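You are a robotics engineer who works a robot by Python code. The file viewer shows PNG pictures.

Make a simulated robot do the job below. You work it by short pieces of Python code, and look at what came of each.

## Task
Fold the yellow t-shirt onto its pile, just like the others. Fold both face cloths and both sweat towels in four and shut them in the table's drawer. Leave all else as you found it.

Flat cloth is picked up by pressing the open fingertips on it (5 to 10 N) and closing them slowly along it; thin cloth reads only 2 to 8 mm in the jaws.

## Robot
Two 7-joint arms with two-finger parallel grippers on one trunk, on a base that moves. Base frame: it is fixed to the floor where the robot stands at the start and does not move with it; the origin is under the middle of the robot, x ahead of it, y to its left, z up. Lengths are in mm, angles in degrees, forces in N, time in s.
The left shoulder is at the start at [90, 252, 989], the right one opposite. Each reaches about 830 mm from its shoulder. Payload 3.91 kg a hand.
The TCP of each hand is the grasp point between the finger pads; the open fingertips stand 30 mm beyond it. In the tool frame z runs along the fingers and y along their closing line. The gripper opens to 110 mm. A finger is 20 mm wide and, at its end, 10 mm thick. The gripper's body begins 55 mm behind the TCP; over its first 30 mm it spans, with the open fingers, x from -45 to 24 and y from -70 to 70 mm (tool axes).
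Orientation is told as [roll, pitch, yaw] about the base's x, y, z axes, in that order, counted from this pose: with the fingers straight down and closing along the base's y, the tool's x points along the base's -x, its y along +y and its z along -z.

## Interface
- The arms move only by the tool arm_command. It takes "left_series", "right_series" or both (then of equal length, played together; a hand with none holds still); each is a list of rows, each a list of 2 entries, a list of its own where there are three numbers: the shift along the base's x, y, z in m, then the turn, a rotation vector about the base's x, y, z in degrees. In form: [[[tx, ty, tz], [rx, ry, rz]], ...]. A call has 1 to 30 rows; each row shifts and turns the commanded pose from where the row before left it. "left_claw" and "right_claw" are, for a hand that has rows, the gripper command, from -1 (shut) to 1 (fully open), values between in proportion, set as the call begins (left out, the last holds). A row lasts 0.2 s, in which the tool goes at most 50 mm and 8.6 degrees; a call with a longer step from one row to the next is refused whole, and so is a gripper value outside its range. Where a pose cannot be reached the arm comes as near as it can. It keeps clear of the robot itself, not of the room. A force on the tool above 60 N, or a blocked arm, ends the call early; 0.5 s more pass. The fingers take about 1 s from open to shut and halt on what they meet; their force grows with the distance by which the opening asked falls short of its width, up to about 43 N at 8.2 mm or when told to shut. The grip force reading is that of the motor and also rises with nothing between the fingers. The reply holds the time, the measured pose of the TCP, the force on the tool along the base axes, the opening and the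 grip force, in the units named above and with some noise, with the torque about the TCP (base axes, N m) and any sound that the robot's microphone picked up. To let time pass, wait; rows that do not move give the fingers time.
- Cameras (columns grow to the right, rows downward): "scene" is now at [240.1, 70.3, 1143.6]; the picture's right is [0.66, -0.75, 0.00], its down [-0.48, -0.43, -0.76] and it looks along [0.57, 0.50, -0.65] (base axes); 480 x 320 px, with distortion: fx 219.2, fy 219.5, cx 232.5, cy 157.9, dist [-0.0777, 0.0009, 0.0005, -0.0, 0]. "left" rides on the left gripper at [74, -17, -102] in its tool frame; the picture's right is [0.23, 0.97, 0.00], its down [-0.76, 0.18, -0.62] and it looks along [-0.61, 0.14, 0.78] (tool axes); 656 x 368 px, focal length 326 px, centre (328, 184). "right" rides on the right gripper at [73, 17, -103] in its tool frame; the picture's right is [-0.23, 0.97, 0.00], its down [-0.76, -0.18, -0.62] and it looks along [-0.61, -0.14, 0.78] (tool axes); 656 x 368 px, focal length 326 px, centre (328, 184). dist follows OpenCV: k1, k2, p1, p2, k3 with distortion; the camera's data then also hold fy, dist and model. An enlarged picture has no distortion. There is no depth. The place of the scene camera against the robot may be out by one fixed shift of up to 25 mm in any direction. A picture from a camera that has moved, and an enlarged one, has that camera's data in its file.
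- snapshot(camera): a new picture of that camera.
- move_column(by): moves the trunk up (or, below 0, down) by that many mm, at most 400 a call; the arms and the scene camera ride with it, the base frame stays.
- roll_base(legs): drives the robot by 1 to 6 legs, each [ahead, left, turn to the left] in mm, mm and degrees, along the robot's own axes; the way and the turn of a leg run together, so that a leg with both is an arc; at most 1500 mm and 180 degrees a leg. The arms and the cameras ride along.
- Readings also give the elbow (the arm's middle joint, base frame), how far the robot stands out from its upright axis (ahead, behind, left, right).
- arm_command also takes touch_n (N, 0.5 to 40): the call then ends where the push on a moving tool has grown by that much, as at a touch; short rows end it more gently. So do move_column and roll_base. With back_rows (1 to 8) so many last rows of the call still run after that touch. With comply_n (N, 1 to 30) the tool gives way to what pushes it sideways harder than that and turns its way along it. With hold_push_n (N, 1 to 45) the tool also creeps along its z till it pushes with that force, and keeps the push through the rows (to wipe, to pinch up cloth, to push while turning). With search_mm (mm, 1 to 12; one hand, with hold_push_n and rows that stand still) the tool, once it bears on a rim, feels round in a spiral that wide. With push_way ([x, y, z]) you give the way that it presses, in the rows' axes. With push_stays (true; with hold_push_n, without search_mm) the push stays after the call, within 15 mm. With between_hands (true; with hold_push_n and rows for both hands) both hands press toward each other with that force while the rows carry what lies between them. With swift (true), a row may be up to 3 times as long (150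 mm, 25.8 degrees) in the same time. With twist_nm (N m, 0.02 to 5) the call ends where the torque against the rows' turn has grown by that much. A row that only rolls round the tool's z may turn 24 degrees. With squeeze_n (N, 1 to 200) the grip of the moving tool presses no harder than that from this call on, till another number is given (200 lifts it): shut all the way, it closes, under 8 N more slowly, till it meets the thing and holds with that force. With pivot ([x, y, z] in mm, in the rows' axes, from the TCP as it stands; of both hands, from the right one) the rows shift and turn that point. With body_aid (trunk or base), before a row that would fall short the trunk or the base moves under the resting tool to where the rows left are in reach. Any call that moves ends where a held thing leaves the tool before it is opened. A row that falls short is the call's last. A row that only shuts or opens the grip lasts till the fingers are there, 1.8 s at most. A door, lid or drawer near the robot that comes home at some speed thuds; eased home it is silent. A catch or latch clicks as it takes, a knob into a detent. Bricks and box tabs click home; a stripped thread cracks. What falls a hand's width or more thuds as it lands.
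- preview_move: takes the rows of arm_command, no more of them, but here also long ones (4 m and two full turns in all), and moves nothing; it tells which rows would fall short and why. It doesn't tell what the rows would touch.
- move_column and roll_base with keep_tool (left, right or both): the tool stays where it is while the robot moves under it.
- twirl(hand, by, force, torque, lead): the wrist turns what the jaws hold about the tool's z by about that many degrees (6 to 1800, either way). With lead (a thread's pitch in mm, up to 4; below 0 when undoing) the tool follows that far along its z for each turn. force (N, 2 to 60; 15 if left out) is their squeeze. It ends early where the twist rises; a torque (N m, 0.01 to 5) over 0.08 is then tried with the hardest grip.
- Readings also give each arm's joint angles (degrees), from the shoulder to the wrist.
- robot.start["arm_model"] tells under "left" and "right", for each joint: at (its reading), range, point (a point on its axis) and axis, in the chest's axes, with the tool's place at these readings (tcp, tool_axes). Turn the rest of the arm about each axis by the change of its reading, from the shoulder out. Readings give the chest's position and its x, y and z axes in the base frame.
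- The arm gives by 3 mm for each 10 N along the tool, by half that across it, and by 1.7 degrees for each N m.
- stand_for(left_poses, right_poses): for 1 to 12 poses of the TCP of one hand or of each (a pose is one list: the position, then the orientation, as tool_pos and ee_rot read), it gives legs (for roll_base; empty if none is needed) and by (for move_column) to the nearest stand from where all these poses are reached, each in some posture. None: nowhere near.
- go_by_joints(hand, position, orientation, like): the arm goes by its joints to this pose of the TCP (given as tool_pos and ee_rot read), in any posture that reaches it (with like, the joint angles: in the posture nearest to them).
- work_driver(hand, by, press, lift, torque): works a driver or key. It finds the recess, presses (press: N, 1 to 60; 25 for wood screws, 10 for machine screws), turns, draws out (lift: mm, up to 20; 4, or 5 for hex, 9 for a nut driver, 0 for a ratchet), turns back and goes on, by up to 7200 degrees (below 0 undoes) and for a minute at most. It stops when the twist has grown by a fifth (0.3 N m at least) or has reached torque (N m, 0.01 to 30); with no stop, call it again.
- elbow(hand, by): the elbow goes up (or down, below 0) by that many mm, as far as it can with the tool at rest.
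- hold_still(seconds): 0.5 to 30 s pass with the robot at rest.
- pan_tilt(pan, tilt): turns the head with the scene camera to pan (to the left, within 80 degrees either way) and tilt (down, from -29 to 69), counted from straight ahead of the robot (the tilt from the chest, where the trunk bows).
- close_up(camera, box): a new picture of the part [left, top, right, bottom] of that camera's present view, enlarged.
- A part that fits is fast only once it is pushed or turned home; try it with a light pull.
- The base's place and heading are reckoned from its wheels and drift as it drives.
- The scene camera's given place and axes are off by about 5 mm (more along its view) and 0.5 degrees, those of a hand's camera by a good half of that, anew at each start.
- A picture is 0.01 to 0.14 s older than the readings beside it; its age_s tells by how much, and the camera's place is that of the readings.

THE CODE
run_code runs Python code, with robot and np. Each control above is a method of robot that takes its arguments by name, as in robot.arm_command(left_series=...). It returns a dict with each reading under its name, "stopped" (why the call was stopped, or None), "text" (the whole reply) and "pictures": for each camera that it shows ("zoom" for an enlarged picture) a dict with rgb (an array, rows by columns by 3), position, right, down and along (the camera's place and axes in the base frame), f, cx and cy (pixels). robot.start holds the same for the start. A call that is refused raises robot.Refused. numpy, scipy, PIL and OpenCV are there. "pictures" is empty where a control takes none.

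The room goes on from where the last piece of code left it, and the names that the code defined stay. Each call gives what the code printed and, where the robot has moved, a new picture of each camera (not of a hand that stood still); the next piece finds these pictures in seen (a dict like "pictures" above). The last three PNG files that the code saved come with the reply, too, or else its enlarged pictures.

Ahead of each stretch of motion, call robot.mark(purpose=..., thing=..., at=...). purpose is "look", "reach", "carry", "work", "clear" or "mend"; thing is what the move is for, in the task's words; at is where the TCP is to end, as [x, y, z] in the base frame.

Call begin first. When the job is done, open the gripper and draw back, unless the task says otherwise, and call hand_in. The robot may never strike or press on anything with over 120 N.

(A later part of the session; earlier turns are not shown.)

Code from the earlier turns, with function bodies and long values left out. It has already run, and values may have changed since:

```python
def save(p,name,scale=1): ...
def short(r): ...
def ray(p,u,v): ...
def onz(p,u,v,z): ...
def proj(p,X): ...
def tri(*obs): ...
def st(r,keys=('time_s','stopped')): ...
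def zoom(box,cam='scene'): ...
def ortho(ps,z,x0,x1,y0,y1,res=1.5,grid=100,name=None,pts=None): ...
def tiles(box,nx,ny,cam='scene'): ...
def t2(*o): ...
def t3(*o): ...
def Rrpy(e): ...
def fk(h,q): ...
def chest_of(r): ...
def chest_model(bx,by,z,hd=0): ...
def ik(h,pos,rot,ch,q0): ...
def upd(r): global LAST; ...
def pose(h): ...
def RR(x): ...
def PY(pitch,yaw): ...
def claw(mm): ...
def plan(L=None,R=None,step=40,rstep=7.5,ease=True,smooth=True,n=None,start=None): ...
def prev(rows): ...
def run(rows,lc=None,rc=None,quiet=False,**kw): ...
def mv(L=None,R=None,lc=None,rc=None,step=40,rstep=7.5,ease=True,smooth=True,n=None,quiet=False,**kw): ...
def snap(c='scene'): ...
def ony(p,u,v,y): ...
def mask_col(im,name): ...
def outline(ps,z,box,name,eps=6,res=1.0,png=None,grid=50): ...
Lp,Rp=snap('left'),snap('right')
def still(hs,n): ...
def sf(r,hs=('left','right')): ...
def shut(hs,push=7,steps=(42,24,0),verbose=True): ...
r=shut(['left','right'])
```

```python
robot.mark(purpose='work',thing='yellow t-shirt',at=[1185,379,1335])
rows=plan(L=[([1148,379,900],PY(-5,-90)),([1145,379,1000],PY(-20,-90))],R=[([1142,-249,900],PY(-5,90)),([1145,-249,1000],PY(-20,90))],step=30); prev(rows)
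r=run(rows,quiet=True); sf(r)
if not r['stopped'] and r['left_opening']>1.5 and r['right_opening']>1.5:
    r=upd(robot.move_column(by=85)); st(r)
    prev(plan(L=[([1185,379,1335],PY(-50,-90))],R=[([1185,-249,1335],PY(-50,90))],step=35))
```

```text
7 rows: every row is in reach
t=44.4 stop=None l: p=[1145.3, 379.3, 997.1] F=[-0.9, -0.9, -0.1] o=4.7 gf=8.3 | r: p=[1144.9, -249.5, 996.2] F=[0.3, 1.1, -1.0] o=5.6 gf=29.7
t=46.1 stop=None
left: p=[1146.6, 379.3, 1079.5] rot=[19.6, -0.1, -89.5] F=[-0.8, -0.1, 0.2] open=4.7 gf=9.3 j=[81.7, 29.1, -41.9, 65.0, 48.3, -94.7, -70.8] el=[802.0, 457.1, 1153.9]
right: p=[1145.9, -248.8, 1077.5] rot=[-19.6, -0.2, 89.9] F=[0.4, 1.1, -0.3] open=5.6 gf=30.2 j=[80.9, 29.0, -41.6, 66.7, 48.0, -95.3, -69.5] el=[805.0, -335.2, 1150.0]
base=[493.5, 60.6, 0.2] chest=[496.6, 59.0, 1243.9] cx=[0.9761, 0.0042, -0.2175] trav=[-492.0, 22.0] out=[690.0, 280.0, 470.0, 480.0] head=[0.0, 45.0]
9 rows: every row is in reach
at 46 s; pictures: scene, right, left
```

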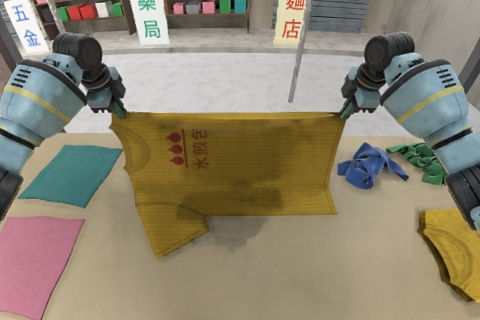

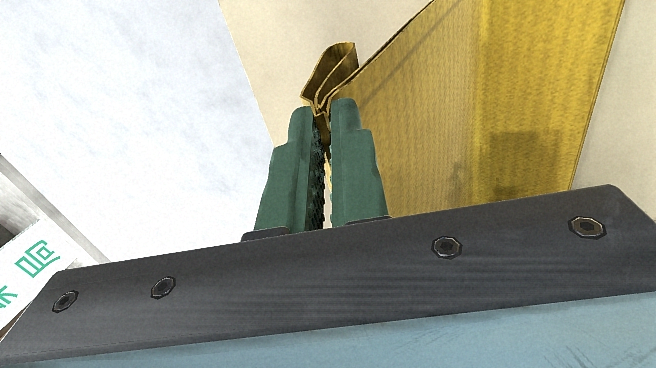

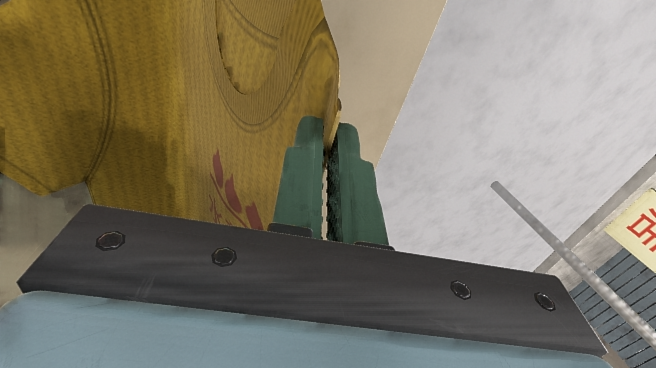

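```python
r=mv(L=[([1185,379,1335],PY(-50,-90))],R=[([1185,-249,1335],PY(-50,90))],step=35,lc=0,rc=0); 
save(zoom([80,40,400,260]),'a.png',2)
```

```text
t=50.1 stop=None
left: p=[1184.6, 379.4, 1336.8] rot=[50.0, 0.1, -90.2] F=[-2.4, -0.6, 0.7] open=4.7 gf=8.2 j=[100.8, 27.3, -37.4, 64.6, 41.9, -87.1, -73.4] el=[817.9, 449.0, 1255.1]
right: p=[1183.8, -249.2, 1337.3] rot=[-49.7, -0.1, 89.7] F=[0.2, 1.2, -1.6] open=5.4 gf=29.7 j=[100.7, 26.8, -37.4, 65.7, 40.9, -88.4, -71.6] el=[821.9, -326.1, 1254.1]
base=[493.5, 60.6, 0.2] chest=[495.4, 58.9, 1244.2] cx=[0.9764, 0.0042, -0.2159] trav=[-492.0, 22.0] out=[720.0, 280.0, 460.0, 460.0] head=[0.0, 45.0]
left joints allow a turn about the tool's z of: [110.0, -290.0]
right joints allow a turn about the tool's z of: [290.0, -110.0]
at 50 s; pictures: scene, right, left, a.png
```

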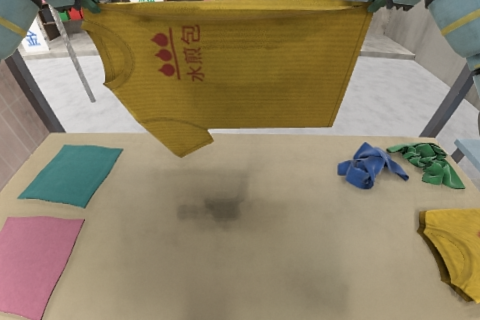

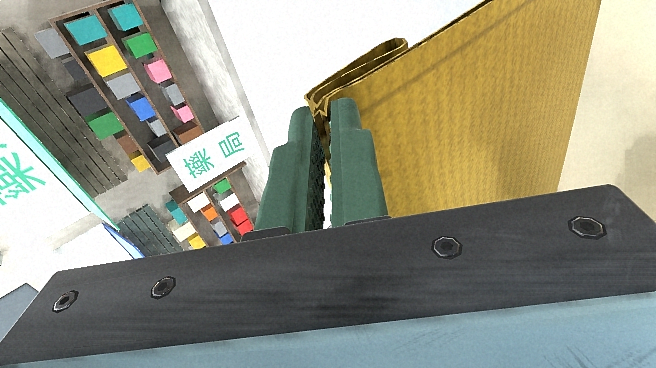

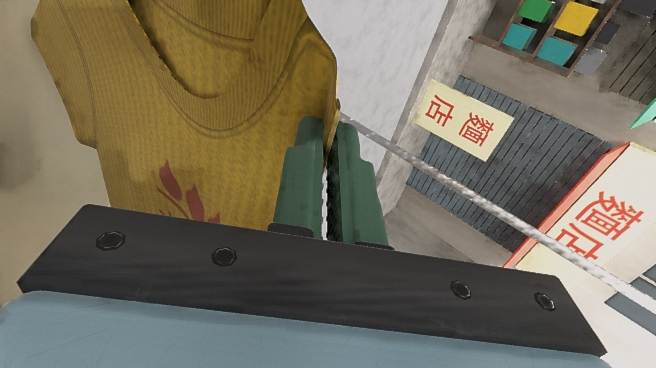

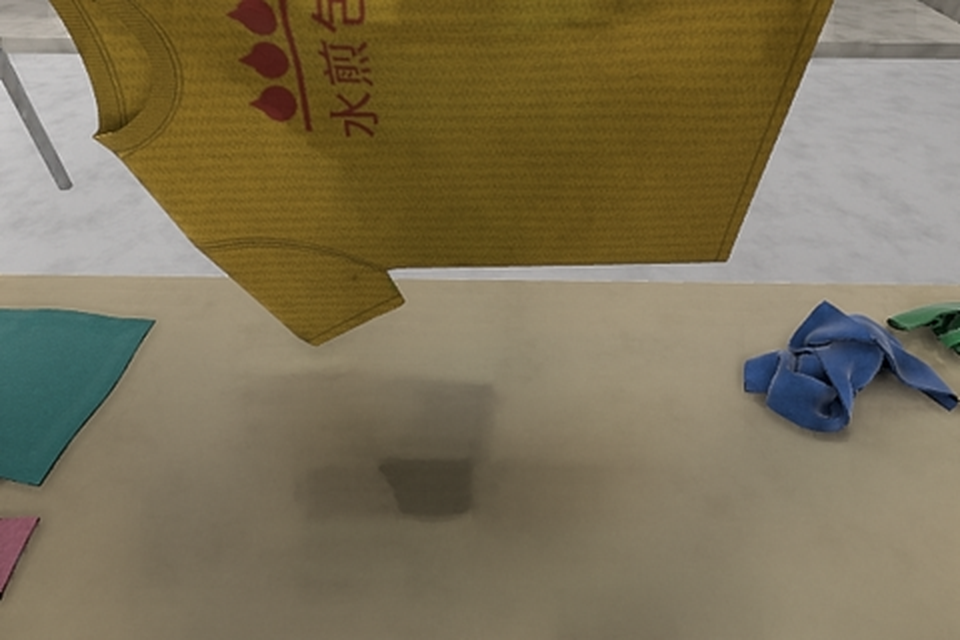

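```python
def onx(p,u,v,x):
    o,d=ray(p,u,v); return (o+d*(x-o[0])/d[0]).round()
S=seen['scene']
for x in (1190,1210,1230): print(onx(S,181,157,x),onx(S,333,126,x))
print(tri((S,333,126),(seen['right'],610,-60)) )
def lay(xe,pe):
    W=[(1165,1305,-48),(1060,1195,-38),(930,1070,-22),(800,945,-8+pe/2),(xe+25,868,pe),(xe,846,pe)]
    return plan(L=[([x,379,z],PY(p,-90)) for x,z,p in W],R=[([x,-249,z],PY(p,90)) for x,z,p in W],step=30)
for xe,pe in ((700,0),(720,-10),(740,-20)): print(xe,pe); prev(lay(xe,pe))
```

```text
[1190.  247.  853.] [1190. -256.  994.]
[1210.  254.  833.] [1210. -267.  979.]
[1230.  260.  814.] [1230. -279.  964.]
(array([1207.2, -260.6,  984.9]), [4.9, 4.9])
700 0
25 rows: every row is in reach
720 -10
24 rows: every row is in reach
740 -20
24 rows: every row is in reach
at 52 s; pictures: scene
```

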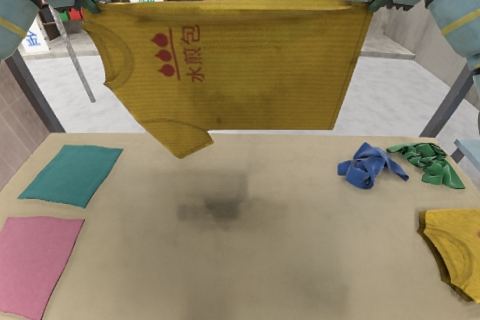

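```python
robot.mark(purpose='work',thing='yellow t-shirt',at=[700,379,846])
W=[(1160,1305,-48),(1060,1195,-38),(945,1080,-24)]
r=mv(L=[([x,379,z],PY(p,-90)) for x,z,p in W],R=[([x,-249,z],PY(p,90)) for x,z,p in W],step=30,quiet=True); sf(r)
```

```text
t=54.8 stop=None l: p=[943.9, 379.4, 1079.5] F=[-1.0, -0.6, 0.3] o=4.5 gf=8.1 | r: p=[944.8, -248.8, 1080.7] F=[0.3, 1.0, -1.1] o=5.2 gf=28.9
at 55 s; pictures: scene, right, left
```

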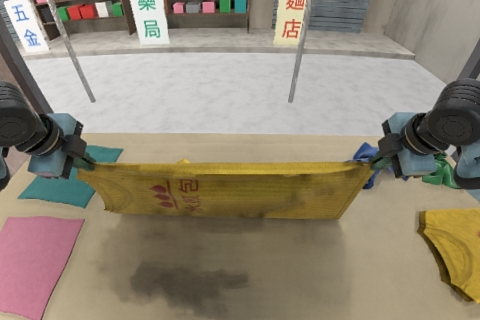

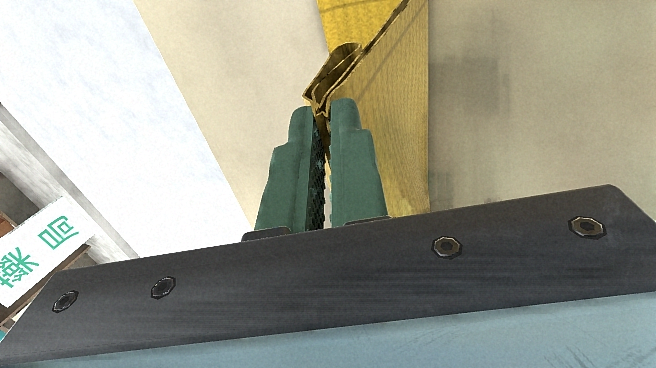

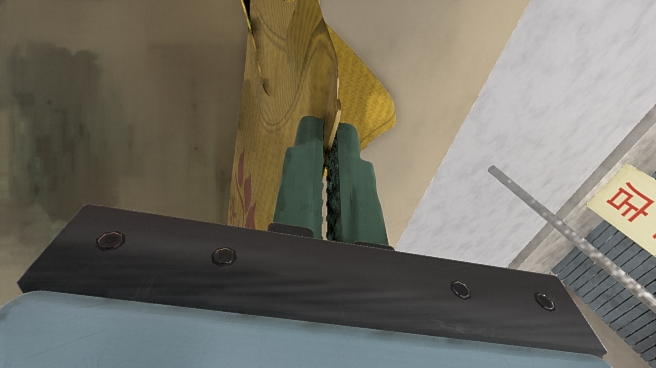

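```python
W=[(820,955,-10),(730,872,-3),(695,848,0)]
rows=plan(L=[([x,379,z],PY(p,-90)) for x,z,p in W],R=[([x,-249,z],PY(p,90)) for x,z,p in W],step=28); prev(rows)
r=run(rows)
T=tiles([60,100,440,320],3,2)
ortho(T,803,620,1320,-400,550,res=1.0,grid=50,name='a.png')
```

```text
14 rows: every row is in reach
t=59.6 stop=None
left: p=[695.2, 378.8, 848.3] rot=[-0.4, 0.2, -89.9] F=[0.2, -0.9, 0.0] open=4.5 gf=7.9 j=[16.2, 74.9, -48.1, 139.2, 45.8, -76.3, -28.0] el=[539.9, 627.1, 1133.1]
right: p=[694.9, -249.6, 847.6] rot=[0.0, 0.0, 90.3] F=[0.8, 0.4, 0.0] open=5.0 gf=27.3 j=[15.5, 73.1, -47.9, 140.0, 44.1, -77.9, -27.0] el=[544.0, -504.9, 1122.9]
base=[493.5, 60.6, 0.2] chest=[495.5, 58.9, 1244.3] cx=[0.9765, 0.0042, -0.2156] trav=[-492.0, 22.0] out=[280.0, 280.0, 640.0, 640.0] head=[0.0, 45.0]
left joints allow a turn about the tool's z of: [150.0, -250.0]
right joints allow a turn about the tool's z of: [250.0, -150.0]
at 60 s; pictures: scene, right, left, a.png
```

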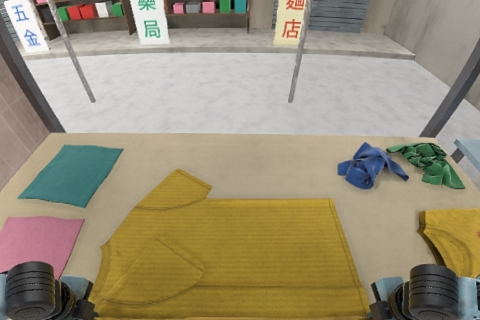

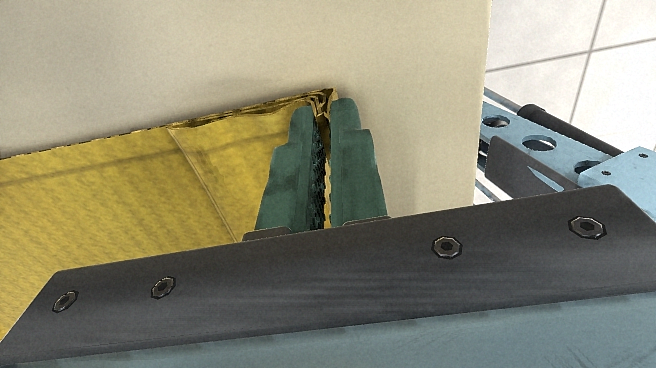

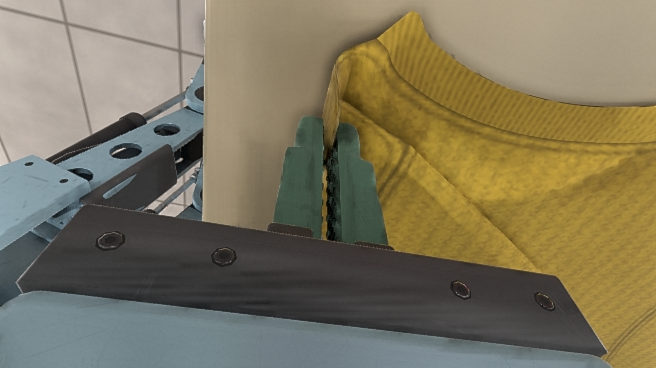

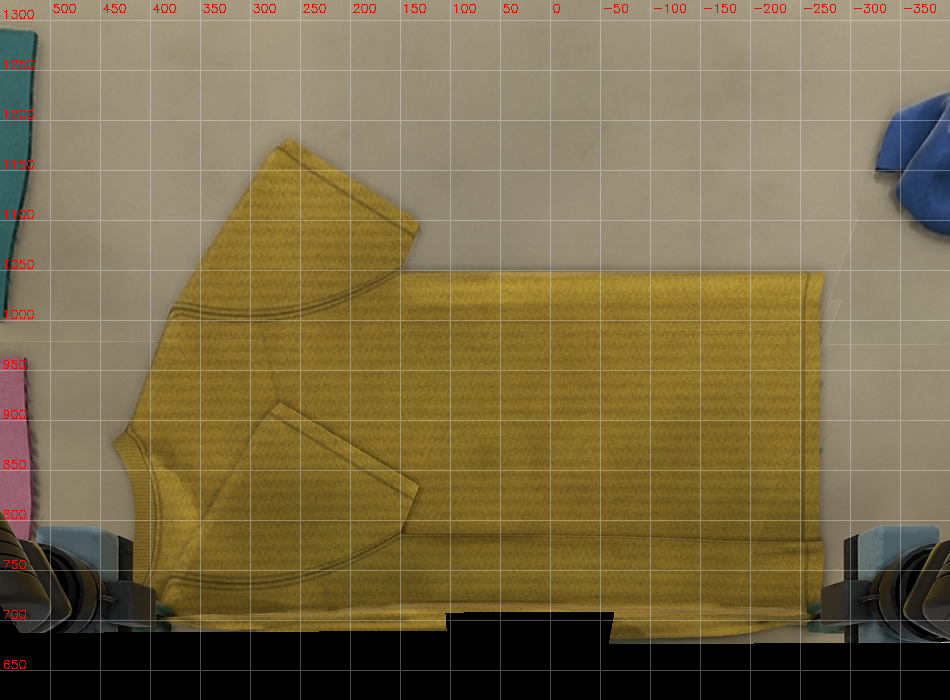

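```python
robot.mark(purpose='clear',thing='yellow t-shirt',at=[700,379,900])
r=mv(L=[([692,379,850],None)],R=[([692,-249,850],None)],lc=50,rc=50,n=2,quiet=True); sf(r)
robot.mark(purpose='reach',thing='yellow t-shirt',at=[1130,255,833])
rows=plan(L=[([695,379,900],None),([850,335,950],None),([1110,258,945],[0,0,-90])],R=[([695,-249,900],None),([820,-250,945],None),([1010,-252,945],[0,0,90])],step=42); prev(rows)
r=run(rows,quiet=True); sf(r)
r=upd(robot.move_column(by=-45)); st(r)
T=tiles([60,100,440,320],3,2)
ortho(T,803,620,1320,-400,550,res=1.0,grid=50,name='a.png')
Lp,Rp=snap('left'),snap('right')
ortho([Lp],803,950,1250,120,400,res=0.5,grid=50,name='b.png'); ortho([Rp],803,850,1150,-340,-110,res=0.5,grid=50,name='c.png')
```

```text
t=60.7 stop=None l: p=[691.8, 379.0, 850.5] F=[0.1, 0.1, 0.2] o=50.6 gf=0.0 | r: p=[692.0, -248.7, 850.1] F=[0.2, 0.2, 0.2] o=50.2 gf=0.1
14 rows: left hand would fall short: row 2 (row 2: joint 4 at its end (1 is at the shoulder); short by 22.0 mm and 0.0 degrees; another posture of the arm reaches the last pose; with body_aid the robot looks for a place from which the rows are in reach)
right hand would fall short: row 2 (row 2: joint 4 at its end (1 is at the shoulder); short by 29.0 mm and 0.0 degrees; another posture of the arm reaches the last pose; with body_aid the robot looks for a place from which the rows are in reach)
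t=61.4 stop=None l: p=[694.8, 379.2, 881.8] F=[0.1, -0.2, -0.4] o=50.6 gf=0.1 | r: p=[693.7, -248.9, 873.9] F=[0.6, 0.1, -0.3] o=50.2 gf=0.0
t=62.6 stop=the force on the tool passed its limit at 77 N (the readings are from after the stop); the commanded pose is now the measured one
left: p=[680.3, 379.7, 835.6] rot=[-4.9, -0.1, -89.9] F=[-0.4, -0.5, 3.1] open=50.6 gf=0.1 j=[16.5, 78.8, -43.0, 144.4, 50.2, -77.7, -26.7] el=[550.9, 633.9, 1121.1]
right: p=[682.0, -250.2, 836.3] rot=[3.5, 0.2, 90.1] F=[0.2, -0.9, 6.6] open=50.2 gf=0.1 j=[16.4, 76.8, -43.5, 145.7, 47.2, -79.8, -24.7] el=[555.0, -512.0, 1110.0]
base=[493.5, 60.6, 0.2] chest=[514.8, 59.3, 1213.1] cx=[0.9482, 0.0041, -0.3177] trav=[-463.0, 52.0] out=[290.0, 280.0, 640.0, 640.0] head=[0.0, 45.0]
stops so far: 1, the hardest at 77 N
the left hand was carried 15.0 mm aside: 
the right hand was carried 12.0 mm aside:
at 63 s; hardest force stop 77 N; pictures: scene, right, left, a.png, b.png, c.png
```

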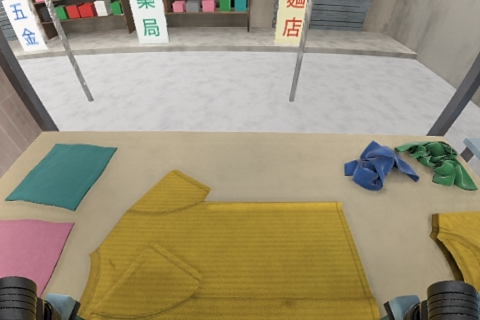

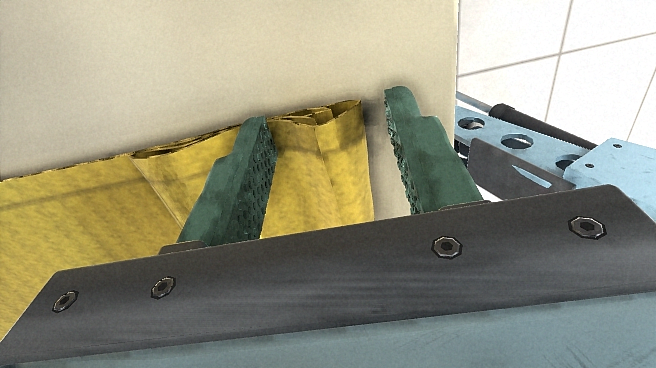

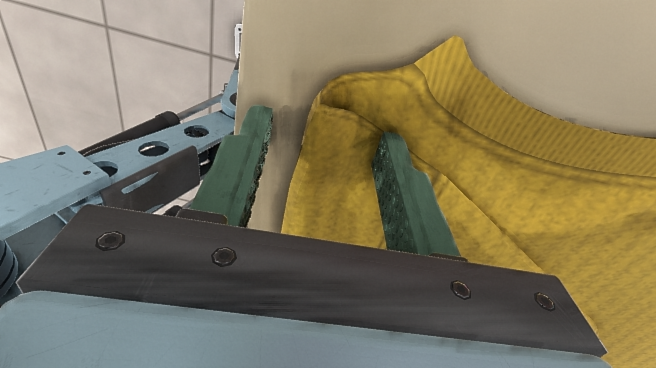

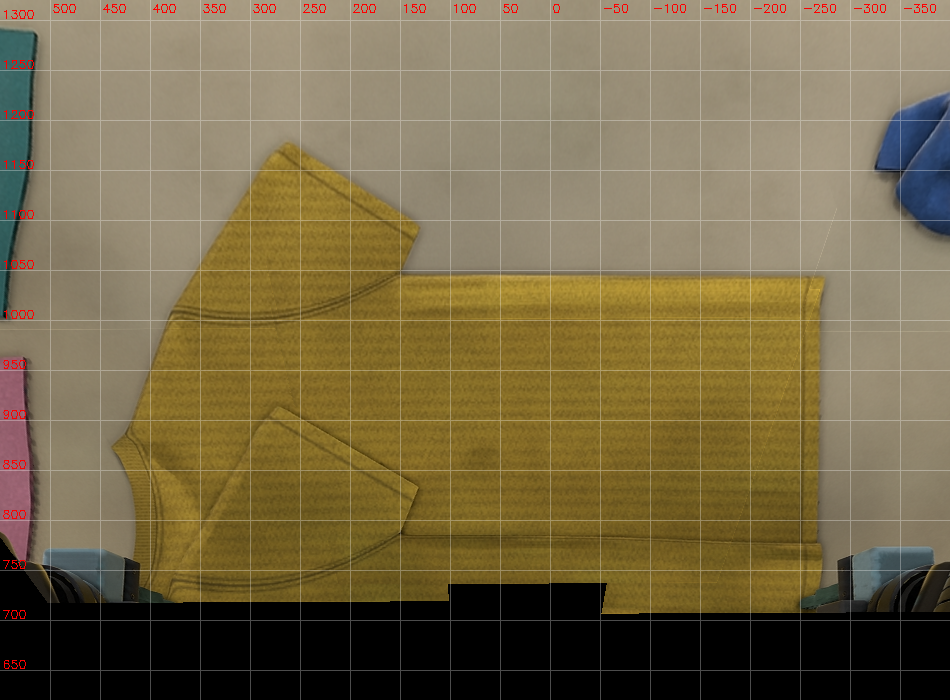

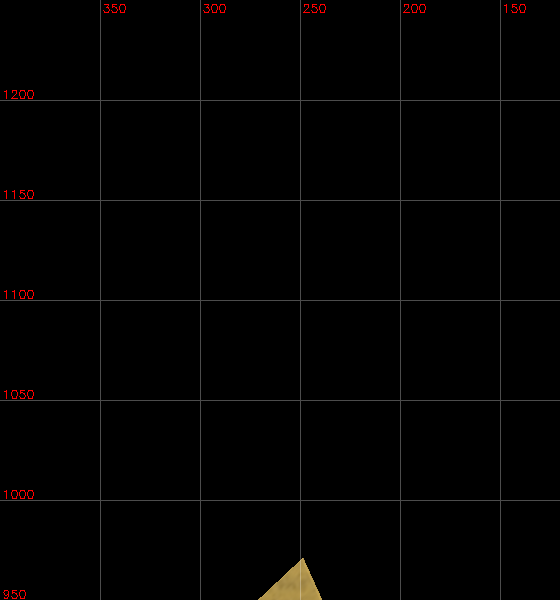

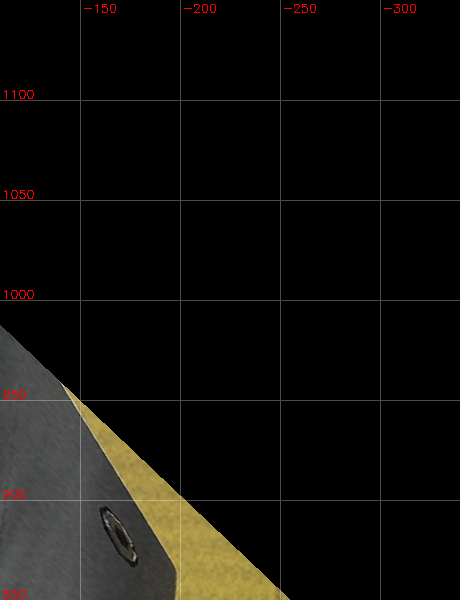

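```python
class Halt(Exception): pass
def go(L=None,R=None,lc=None,rc=None,step=40,rstep=7.5,ease=True,smooth=True,n=None,tol=8,verbose=False,force=False,**kw):
    rows=plan(L,R,step,rstep,ease,smooth,n)
    import io,contextlib
    with contextlib.redirect_stdout(io.StringIO()): t=prev(rows)
    if 'every row is in reach' not in t or 'short' in t:
        print('PREVIEW',t)
        if not force: raise Halt('not moved')
    r=run(rows,lc,rc,quiet=True,**kw)
    (st if verbose else sf)(r)
    if r['stopped'] and 'touch_n' not in kw: raise Halt(r['stopped'])
    if 'touch_n' not in kw and 'hold_push_n' not in kw and 'comply_n' not in kw:
        for h,w in(('left',L),('right',R)):
            if w is None: continue
            tp=[e[0] for e in w if e[0] is not None]
            if tp and np.linalg.norm(np.array(tp[-1])-pose(h)[0])>tol: print(r['text']); raise Halt(h+' ended off target')
    return r
def chk(r):
    upd(r); st(r)
    if r['stopped']: raise Halt(r['stopped'])
    return r
robot.mark(purpose='mend',thing='yellow t-shirt',at=[1110,258,900])
go(L=[([683,380,868],PY(16,-90)),([760,365,900],PY(12,-90)),([900,320,915],PY(0,-90)),([1110,258,900],[0,0,-90])],
   R=[([685,-250,868],PY(18,90)),([760,-251,900],PY(12,90)),([880,-252,915],PY(0,90)),([1010,-252,900],[0,0,90])],verbose=True)
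T=tiles([60,100,440,320],3,2)
ortho(T,803,620,1320,-400,550,res=1.0,grid=50,name='a.png')
Lp,Rp=snap('left'),snap('right')
ortho([Lp],803,950,1250,120,400,res=0.5,grid=50,name='b.png'); ortho([Rp],803,850,1150,-340,-110,res=0.5,grid=50,name='c.png')
```

```text
PREVIEW right hand would fall short: row 1, 2, 3, 4, 5, 6, 7, 8, 9 (row 1: joint 4 at its end (1 is at the shoulder); short by 8.0 mm and 4.0 degrees; another posture of the arm reaches the last pose; with body_aid the robot looks for a place from which the rows are in reach)
Traceback (most recent call last):
  File "code25", line 23, in <module>
    go(L=[([683,380,868],PY(16,-90)),([760,365,900],PY(12,-90)),([900,320,915],PY(0,-90)),([1110,258,900],[0,0,-90])],
    ~~^^^^^^^^^^^^^^^^^^^^^^^^^^^^^^^^^^^^^^^^^^^^^^^^^^^^^^^^^^^^^^^^^^^^^^^^^^^^^^^^^^^^^^^^^^^^^^^^^^^^^^^^^^^^^^^^
  File "code25", line 8, in go
    if not force: raise Halt('not moved')
                  ^^^^^^^^^^^^^^^^^^^^^^^
Halt: not moved
at 63 s; pictures: scene
```

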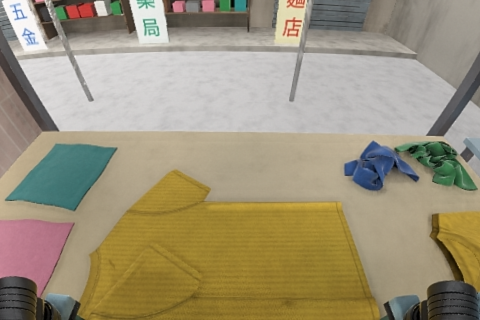

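```python
for p1,pt,y in (([690,-255,850],18,-275),([690,-262,850],25,-290),([700,-250,850],25,-250)):
    print(p1,pt); prev(plan(R=[(p1,PY(pt*0.6,90)),([730,y,880],PY(pt,90)),([880,-252,915],PY(0,90)),([1010,-252,900],[0,0,90])]))
print(robot.preview_move(right_series=[[[0,0,0],[0,0,0]]])['text'])
print(robot.preview_move(right_series=[[[0,0,0.003],[0,7,0]],[[0,0,0.01],[0,7,0]],[[0.02,0,0.02],[0,7,0]]])['text'])
```

```text
[690, -255, 850] 18
11 rows: every row is in reach
[690, -262, 850] 25
12 rows: every row is in reach
[700, -250, 850] 25
11 rows: every row is in reach
every row is in reach
every row is in reach
at 63 s; pictures: scene
```

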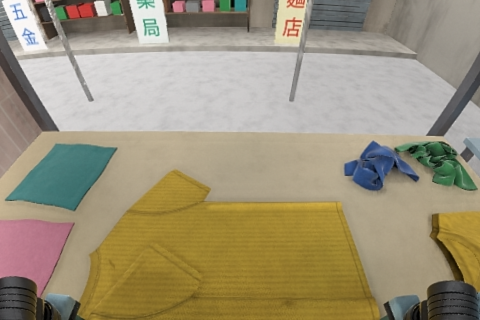

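```python
go(L=[([688,383,852],PY(12,-90)),([730,392,882],PY(18,-90)),([900,330,915],PY(0,-90)),([1110,258,900],[0,0,-90])],
   R=[([690,-255,852],PY(12,90)),([730,-275,882],PY(18,90)),([880,-255,915],PY(0,90)),([1010,-252,900],[0,0,90])],verbose=True)
T=tiles([60,100,440,320],3,2)
ortho(T,803,620,1320,-400,550,res=1.0,grid=50,name='a.png')
Lp,Rp=snap('left'),snap('right')
ortho([Lp],803,950,1250,120,400,res=0.5,grid=50,name='b.png'); ortho([Rp],803,850,1150,-340,-110,res=0.5,grid=50,name='c.png')
```

```text
t=66.0 stop=None
left: p=[1109.5, 257.6, 898.9] rot=[-0.6, 0.2, -90.1] F=[-0.4, 0.0, 0.3] open=50.6 gf=0.1 j=[83.0, 17.7, -58.1, 56.3, 57.1, -95.1, -59.9] el=[833.0, 389.0, 1081.9]
right: p=[1009.8, -250.7, 898.2] rot=[0.7, 0.1, 90.4] F=[0.5, -0.1, 0.1] open=50.2 gf=0.0 j=[66.2, 41.9, -46.4, 90.1, 59.7, -101.4, -56.7] el=[744.3, -397.9, 1046.1]
base=[493.5, 60.6, 0.3] chest=[515.2, 59.4, 1213.4] cx=[0.9483, 0.0041, -0.3173] trav=[-463.0, 52.0] out=[670.0, 280.0, 410.0, 540.0] head=[0.0, 45.0]
left joints allow a turn about the tool's z of: [110.0, -270.0]
right joints allow a turn about the tool's z of: [240.0, -120.0]
stops so far: 1, the hardest at 77 N
at 66 s; pictures: scene, right, left, a.png, b.png, c.png
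```

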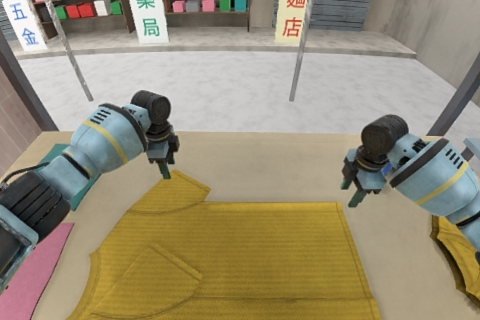

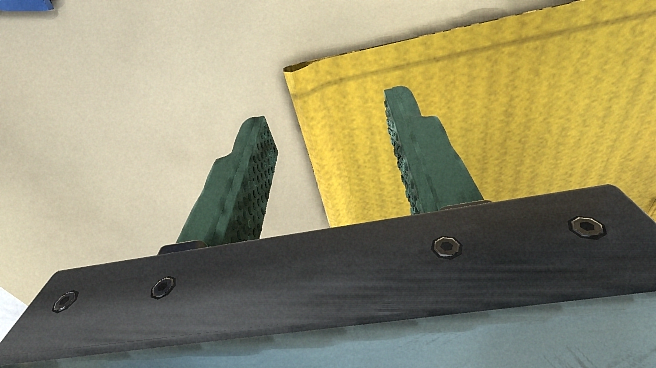

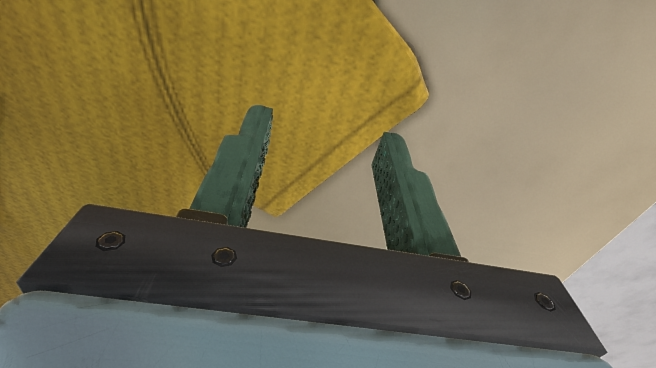

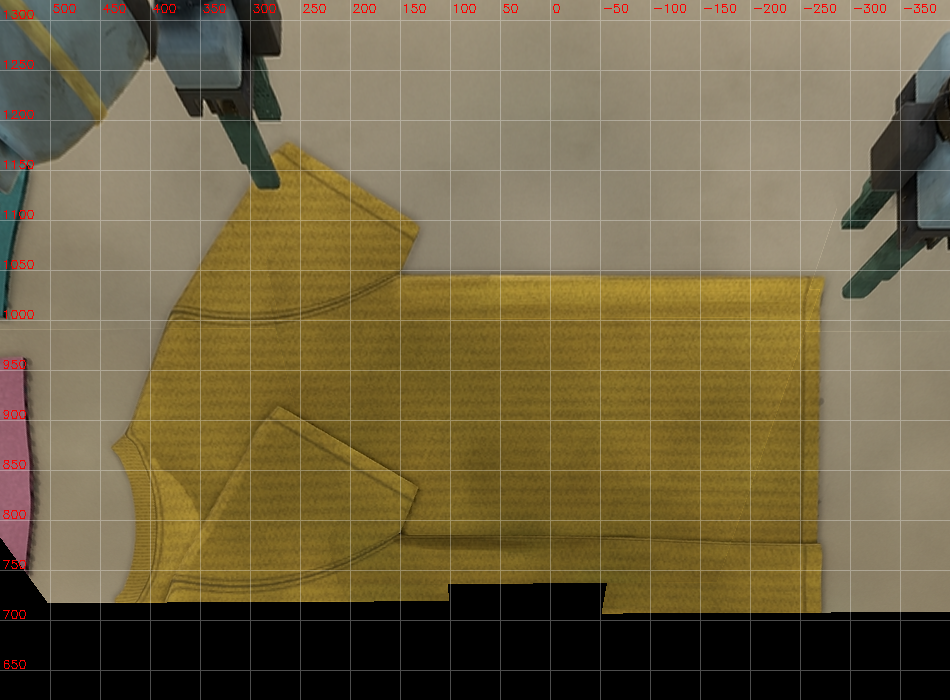

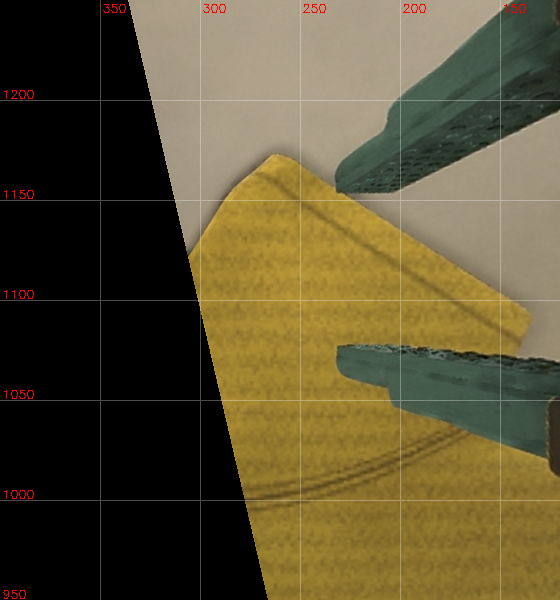

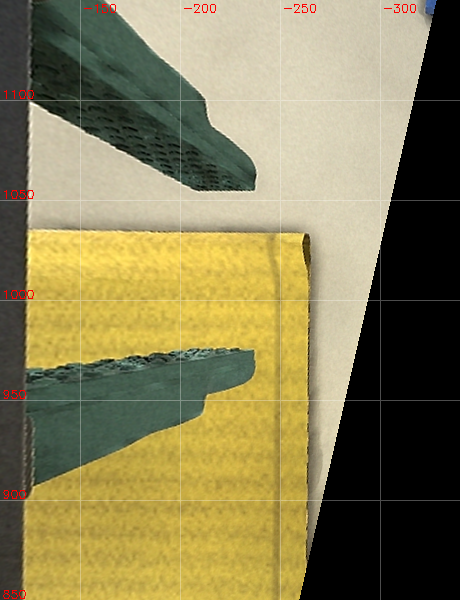

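```python
def pinch(L=None,R=None,op=50,push=7,steps=None,step=30):
    hs=[h for h,w in(('left',L),('right',R)) if w is not None]
    go(L=L,R=R,lc=op if L else None,rc=op if R else None,step=step)
    r=upd(robot.arm_command(**still(hs,4),hold_push_n=push)); sf(r,hs)
    if r['stopped']: raise Halt(r['stopped'])
    for h in hs:
        if np.linalg.norm(r[h+'_contact_force'])<push*0.6:
            r=upd(robot.arm_command(**still(hs,3),hold_push_n=push)); sf(r,hs); break
    return shut(hs,push,steps or (op*0.55,0),verbose=False)
robot.mark(purpose='reach',thing='yellow t-shirt',at=[1128,260,833])
pinch(L=[([1128,260,842],[0,0,-90])],R=[([999,-246,842],[0,0,90])])
T=tiles([60,100,440,320],3,2)
ortho(T,803,620,1320,-400,550,res=1.0,grid=50,name='a.png')
```

```text
t=67.1 stop=None l: p=[1128.6, 259.7, 842.4] F=[0.1, -0.1, 0.3] o=50.6 gf=0.1 | r: p=[999.1, -246.5, 841.9] F=[0.8, 0.3, -0.6] o=50.2 gf=0.1
t=68.1 stop=None l: p=[1128.5, 259.7, 835.1] F=[0.3, 0.5, 7.2] o=50.6 gf=0.0 | r: p=[998.7, -246.7, 832.3] F=[0.1, -0.7, 4.1] o=50.2 gf=0.1
t=68.9 stop=None l: p=[1128.5, 259.7, 835.0] F=[-0.1, 0.5, 7.8] o=50.6 gf=0.1 | r: p=[998.7, -246.7, 832.1] F=[0.2, -0.9, 6.6] o=50.2 gf=0.1
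t=76.3 stop=None l: p=[1128.5, 259.4, 835.0] F=[0.7, 0.5, 6.4] o=4.3 gf=4.5 | r: p=[999.0, -246.5, 832.3] F=[-0.8, 0.7, 7.4] o=4.0 gf=16.3
at 76 s; pictures: scene, right, left, a.png
```

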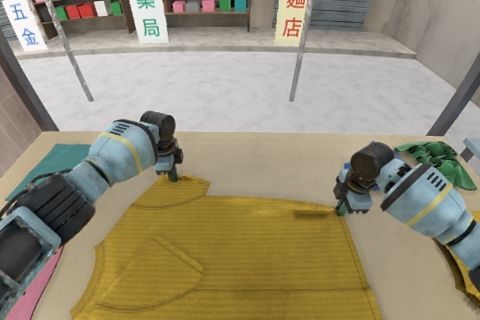

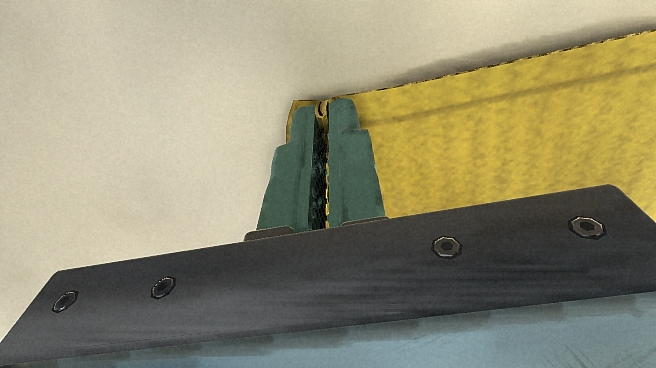

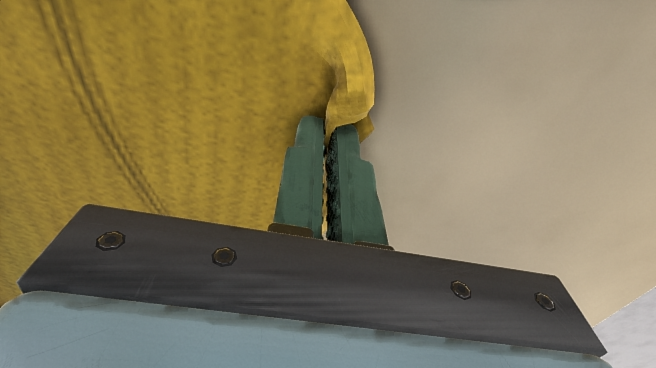

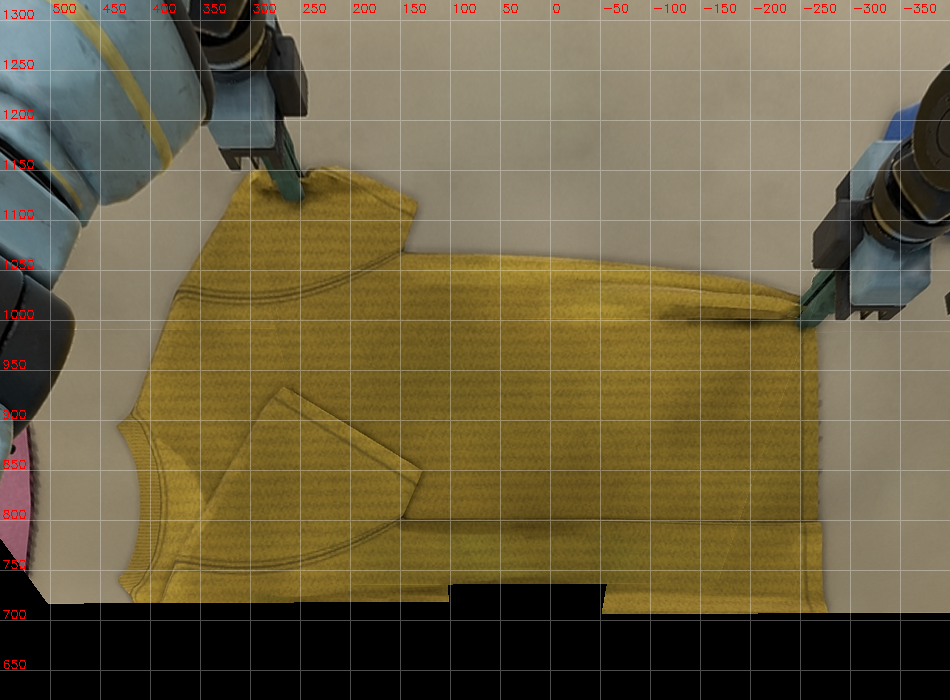

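```python
def tip2tcp(p,rot):
    return np.array(p,float)-30*(RR(rot).apply([0,0,-1]))
robot.mark(purpose='work',thing='yellow t-shirt',at=[775,260,850])
L=[];R=[]
for th in (25,55,90,125,155,180):
    a=np.radians(th); k=th/180
    rl=PY(-25*k,-90); rr=PY(-35*k,90)
    L.append((tip2tcp([956+172*np.cos(a),261,804+20*k+150*np.sin(a)],rl),rl))
    R.append((tip2tcp([951+48*np.cos(a),-247,803+20*k+46*np.sin(a)],rr),rr))
go(L=L,R=R,step=28,verbose=True)
T=tiles([60,100,440,320],3,2)
ortho(T,805,620,1320,-400,550,res=1.0,grid=50,name='a.png')
```

```text
PREVIEW left hand would fall short: row 15, 16, 17, 18 (row 15: joint 4 at its end (1 is at the shoulder); short by 7.0 mm and 0.0 degrees; the last pose is in reach with the trunk moved by 50.0 mm; with body_aid the robot looks for a place from which the rows are in reach)
Traceback (most recent call last):
  File "code29", line 10, in <module>
    go(L=L,R=R,step=28,verbose=True)
    ~~^^^^^^^^^^^^^^^^^^^^^^^^^^^^^^
  File "code25", line 8, in go
    if not force: raise Halt('not moved')
                  ^^^^^^^^^^^^^^^^^^^^^^^
Halt: not moved
at 76 s; pictures: scene
```

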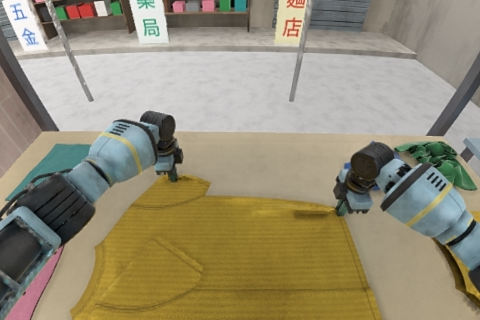

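```python
L=[];R=[]
for th in (25,55,90,125,155,180):
    a=np.radians(th); k=th/180
    rl=PY(-8*k,-90); rr=PY(-35*k,90)
    L.append((tip2tcp([956+172*np.cos(a),261,804+20*k+150*np.sin(a)],rl),rl))
    R.append((tip2tcp([951+48*np.cos(a),-247,803+20*k+46*np.sin(a)],rr),rr))
go(L=L,R=R,step=28,verbose=True)
T=tiles([60,100,440,320],3,2)
ortho(T,805,620,1320,-400,550,res=1.0,grid=50,name='a.png')
```

```text
t=80.6 stop=None
left: p=[780.1, 261.6, 849.6] rot=[7.5, 0.2, -90.2] F=[0.0, 0.0, 0.8] open=4.3 gf=4.3 j=[61.1, 53.5, -79.0, 138.6, 43.6, -90.8, -8.9] el=[686.1, 561.9, 1047.1]
right: p=[885.5, -246.8, 844.2] rot=[-34.6, 0.0, 90.1] F=[0.1, 0.4, -0.5] open=4.0 gf=16.6 j=[28.5, 64.4, -44.3, 130.6, 18.8, -66.1, -26.6] el=[586.0, -484.0, 1050.0]
base=[493.5, 60.6, 0.2] chest=[515.2, 59.0, 1213.3] cx=[0.9483, 0.0041, -0.3174] trav=[-463.0, 52.0] out=[420.0, 280.0, 570.0, 620.0] head=[0.0, 45.0]
left joints allow a turn about the tool's z of: [200.0, -220.0]
right joints allow a turn about the tool's z of: [220.0, -160.0]
stops so far: 1, the hardest at 77 N
at 81 s; pictures: scene, right, left, a.png
```

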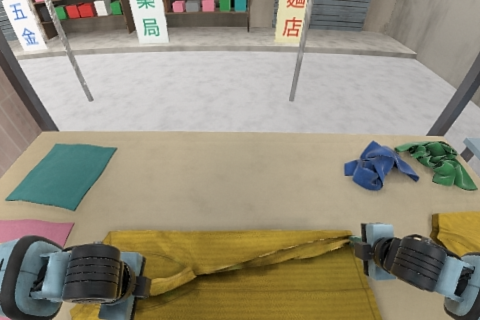

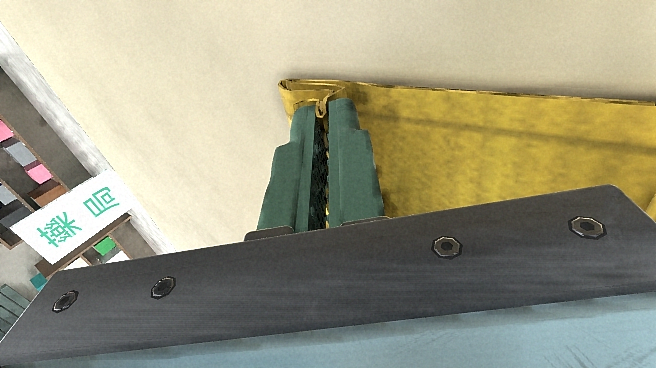

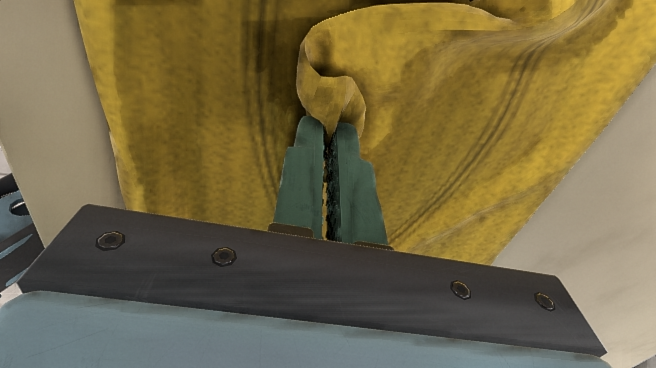

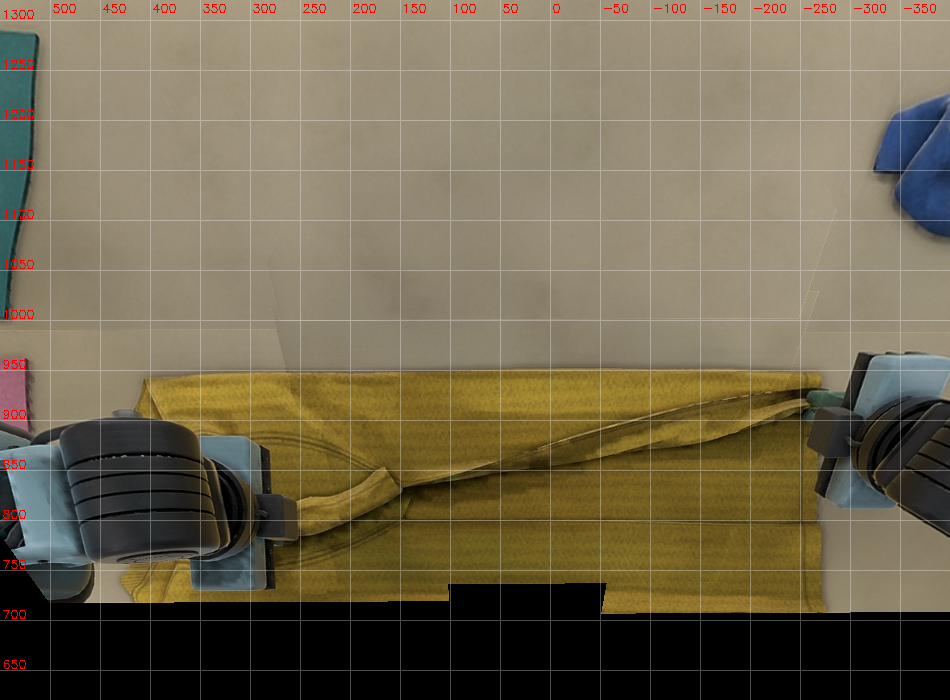

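```python
go(L=[([788,261,851],None)],R=[([893,-247,847],None)],n=1)
robot.mark(purpose='clear',thing='yellow t-shirt',at=[860,330,950])
go(L=[([788,261,856],PY(-4,-90))],R=[([890,-247,856],None)],lc=45,rc=45,n=2)
go(L=[([805,270,885],PY(8,-90)),([880,350,950],PY(0,-90))],R=[([885,-250,890],PY(-25,90)),([900,-290,950],PY(0,90))],step=35)
T=tiles([60,100,440,320],3,2)
ortho(T,806,620,1320,-400,550,res=1.0,grid=50,name='a.png')
```

```text
t=81.3 stop=None l: p=[788.1, 260.7, 851.4] F=[-0.2, -0.4, 0.4] o=4.3 gf=4.1 | r: p=[893.0, -247.5, 846.7] F=[0.3, 0.5, -1.1] o=4.0 gf=16.1
t=82.4 stop=None l: p=[787.4, 260.9, 855.9] F=[0.0, -0.1, 0.4] o=44.8 gf=0.1 | r: p=[890.5, -247.2, 855.4] F=[0.6, 0.2, -1.1] o=44.6 gf=0.0
t=84.3 stop=None l: p=[880.8, 350.9, 949.3] F=[-0.1, -0.1, 0.0] o=45.0 gf=0.1 | r: p=[900.0, -289.7, 950.8] F=[0.6, -0.2, -0.1] o=44.6 gf=0.1
at 84 s; pictures: scene, right, left, a.png
```

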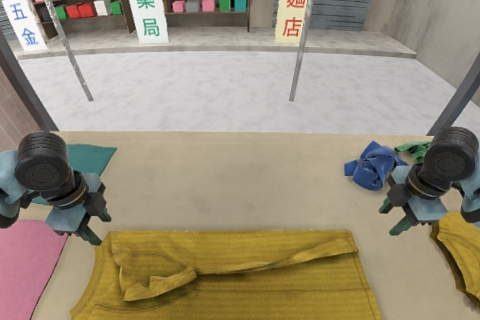

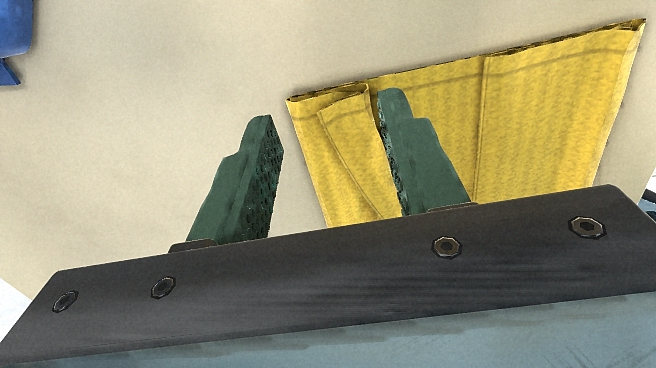

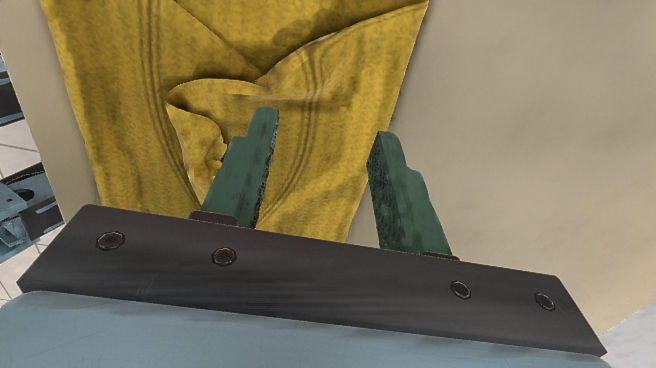

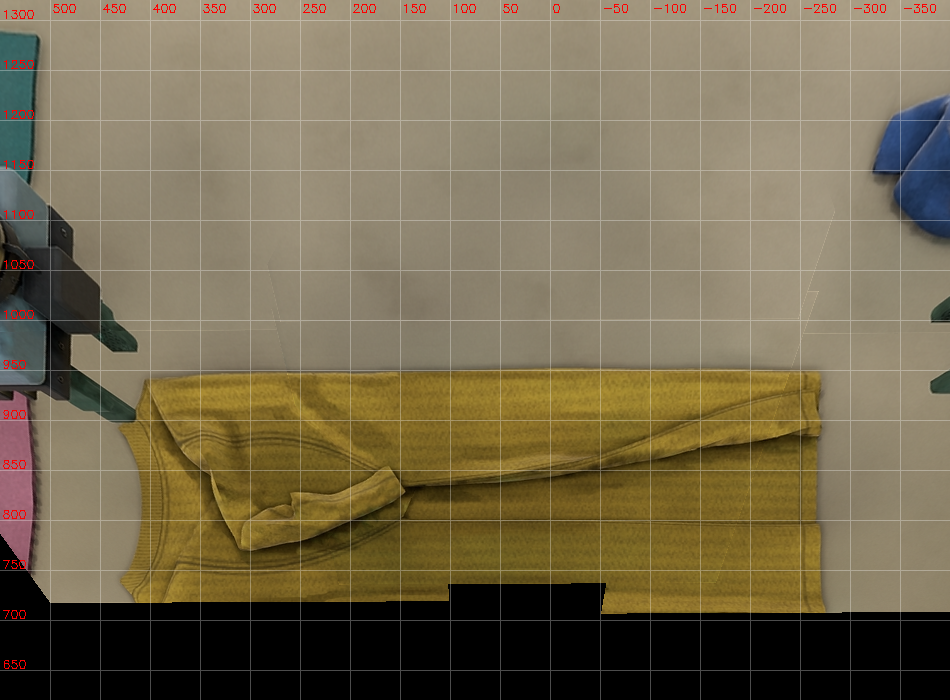

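```python
ZA=zoom([95,225,225,315]); save(ZA,'a.png',2)
ZB=zoom([270,55,430,145],'right'); save(ZB,'b.png',1.5)
ZC=zoom([120,0,440,200],'left'); save(ZC,'c.png',1.5)
Lp,Rp=snap('left'),snap('right')
```

```text
at 84 s; pictures: a.png, b.png, c.png
```

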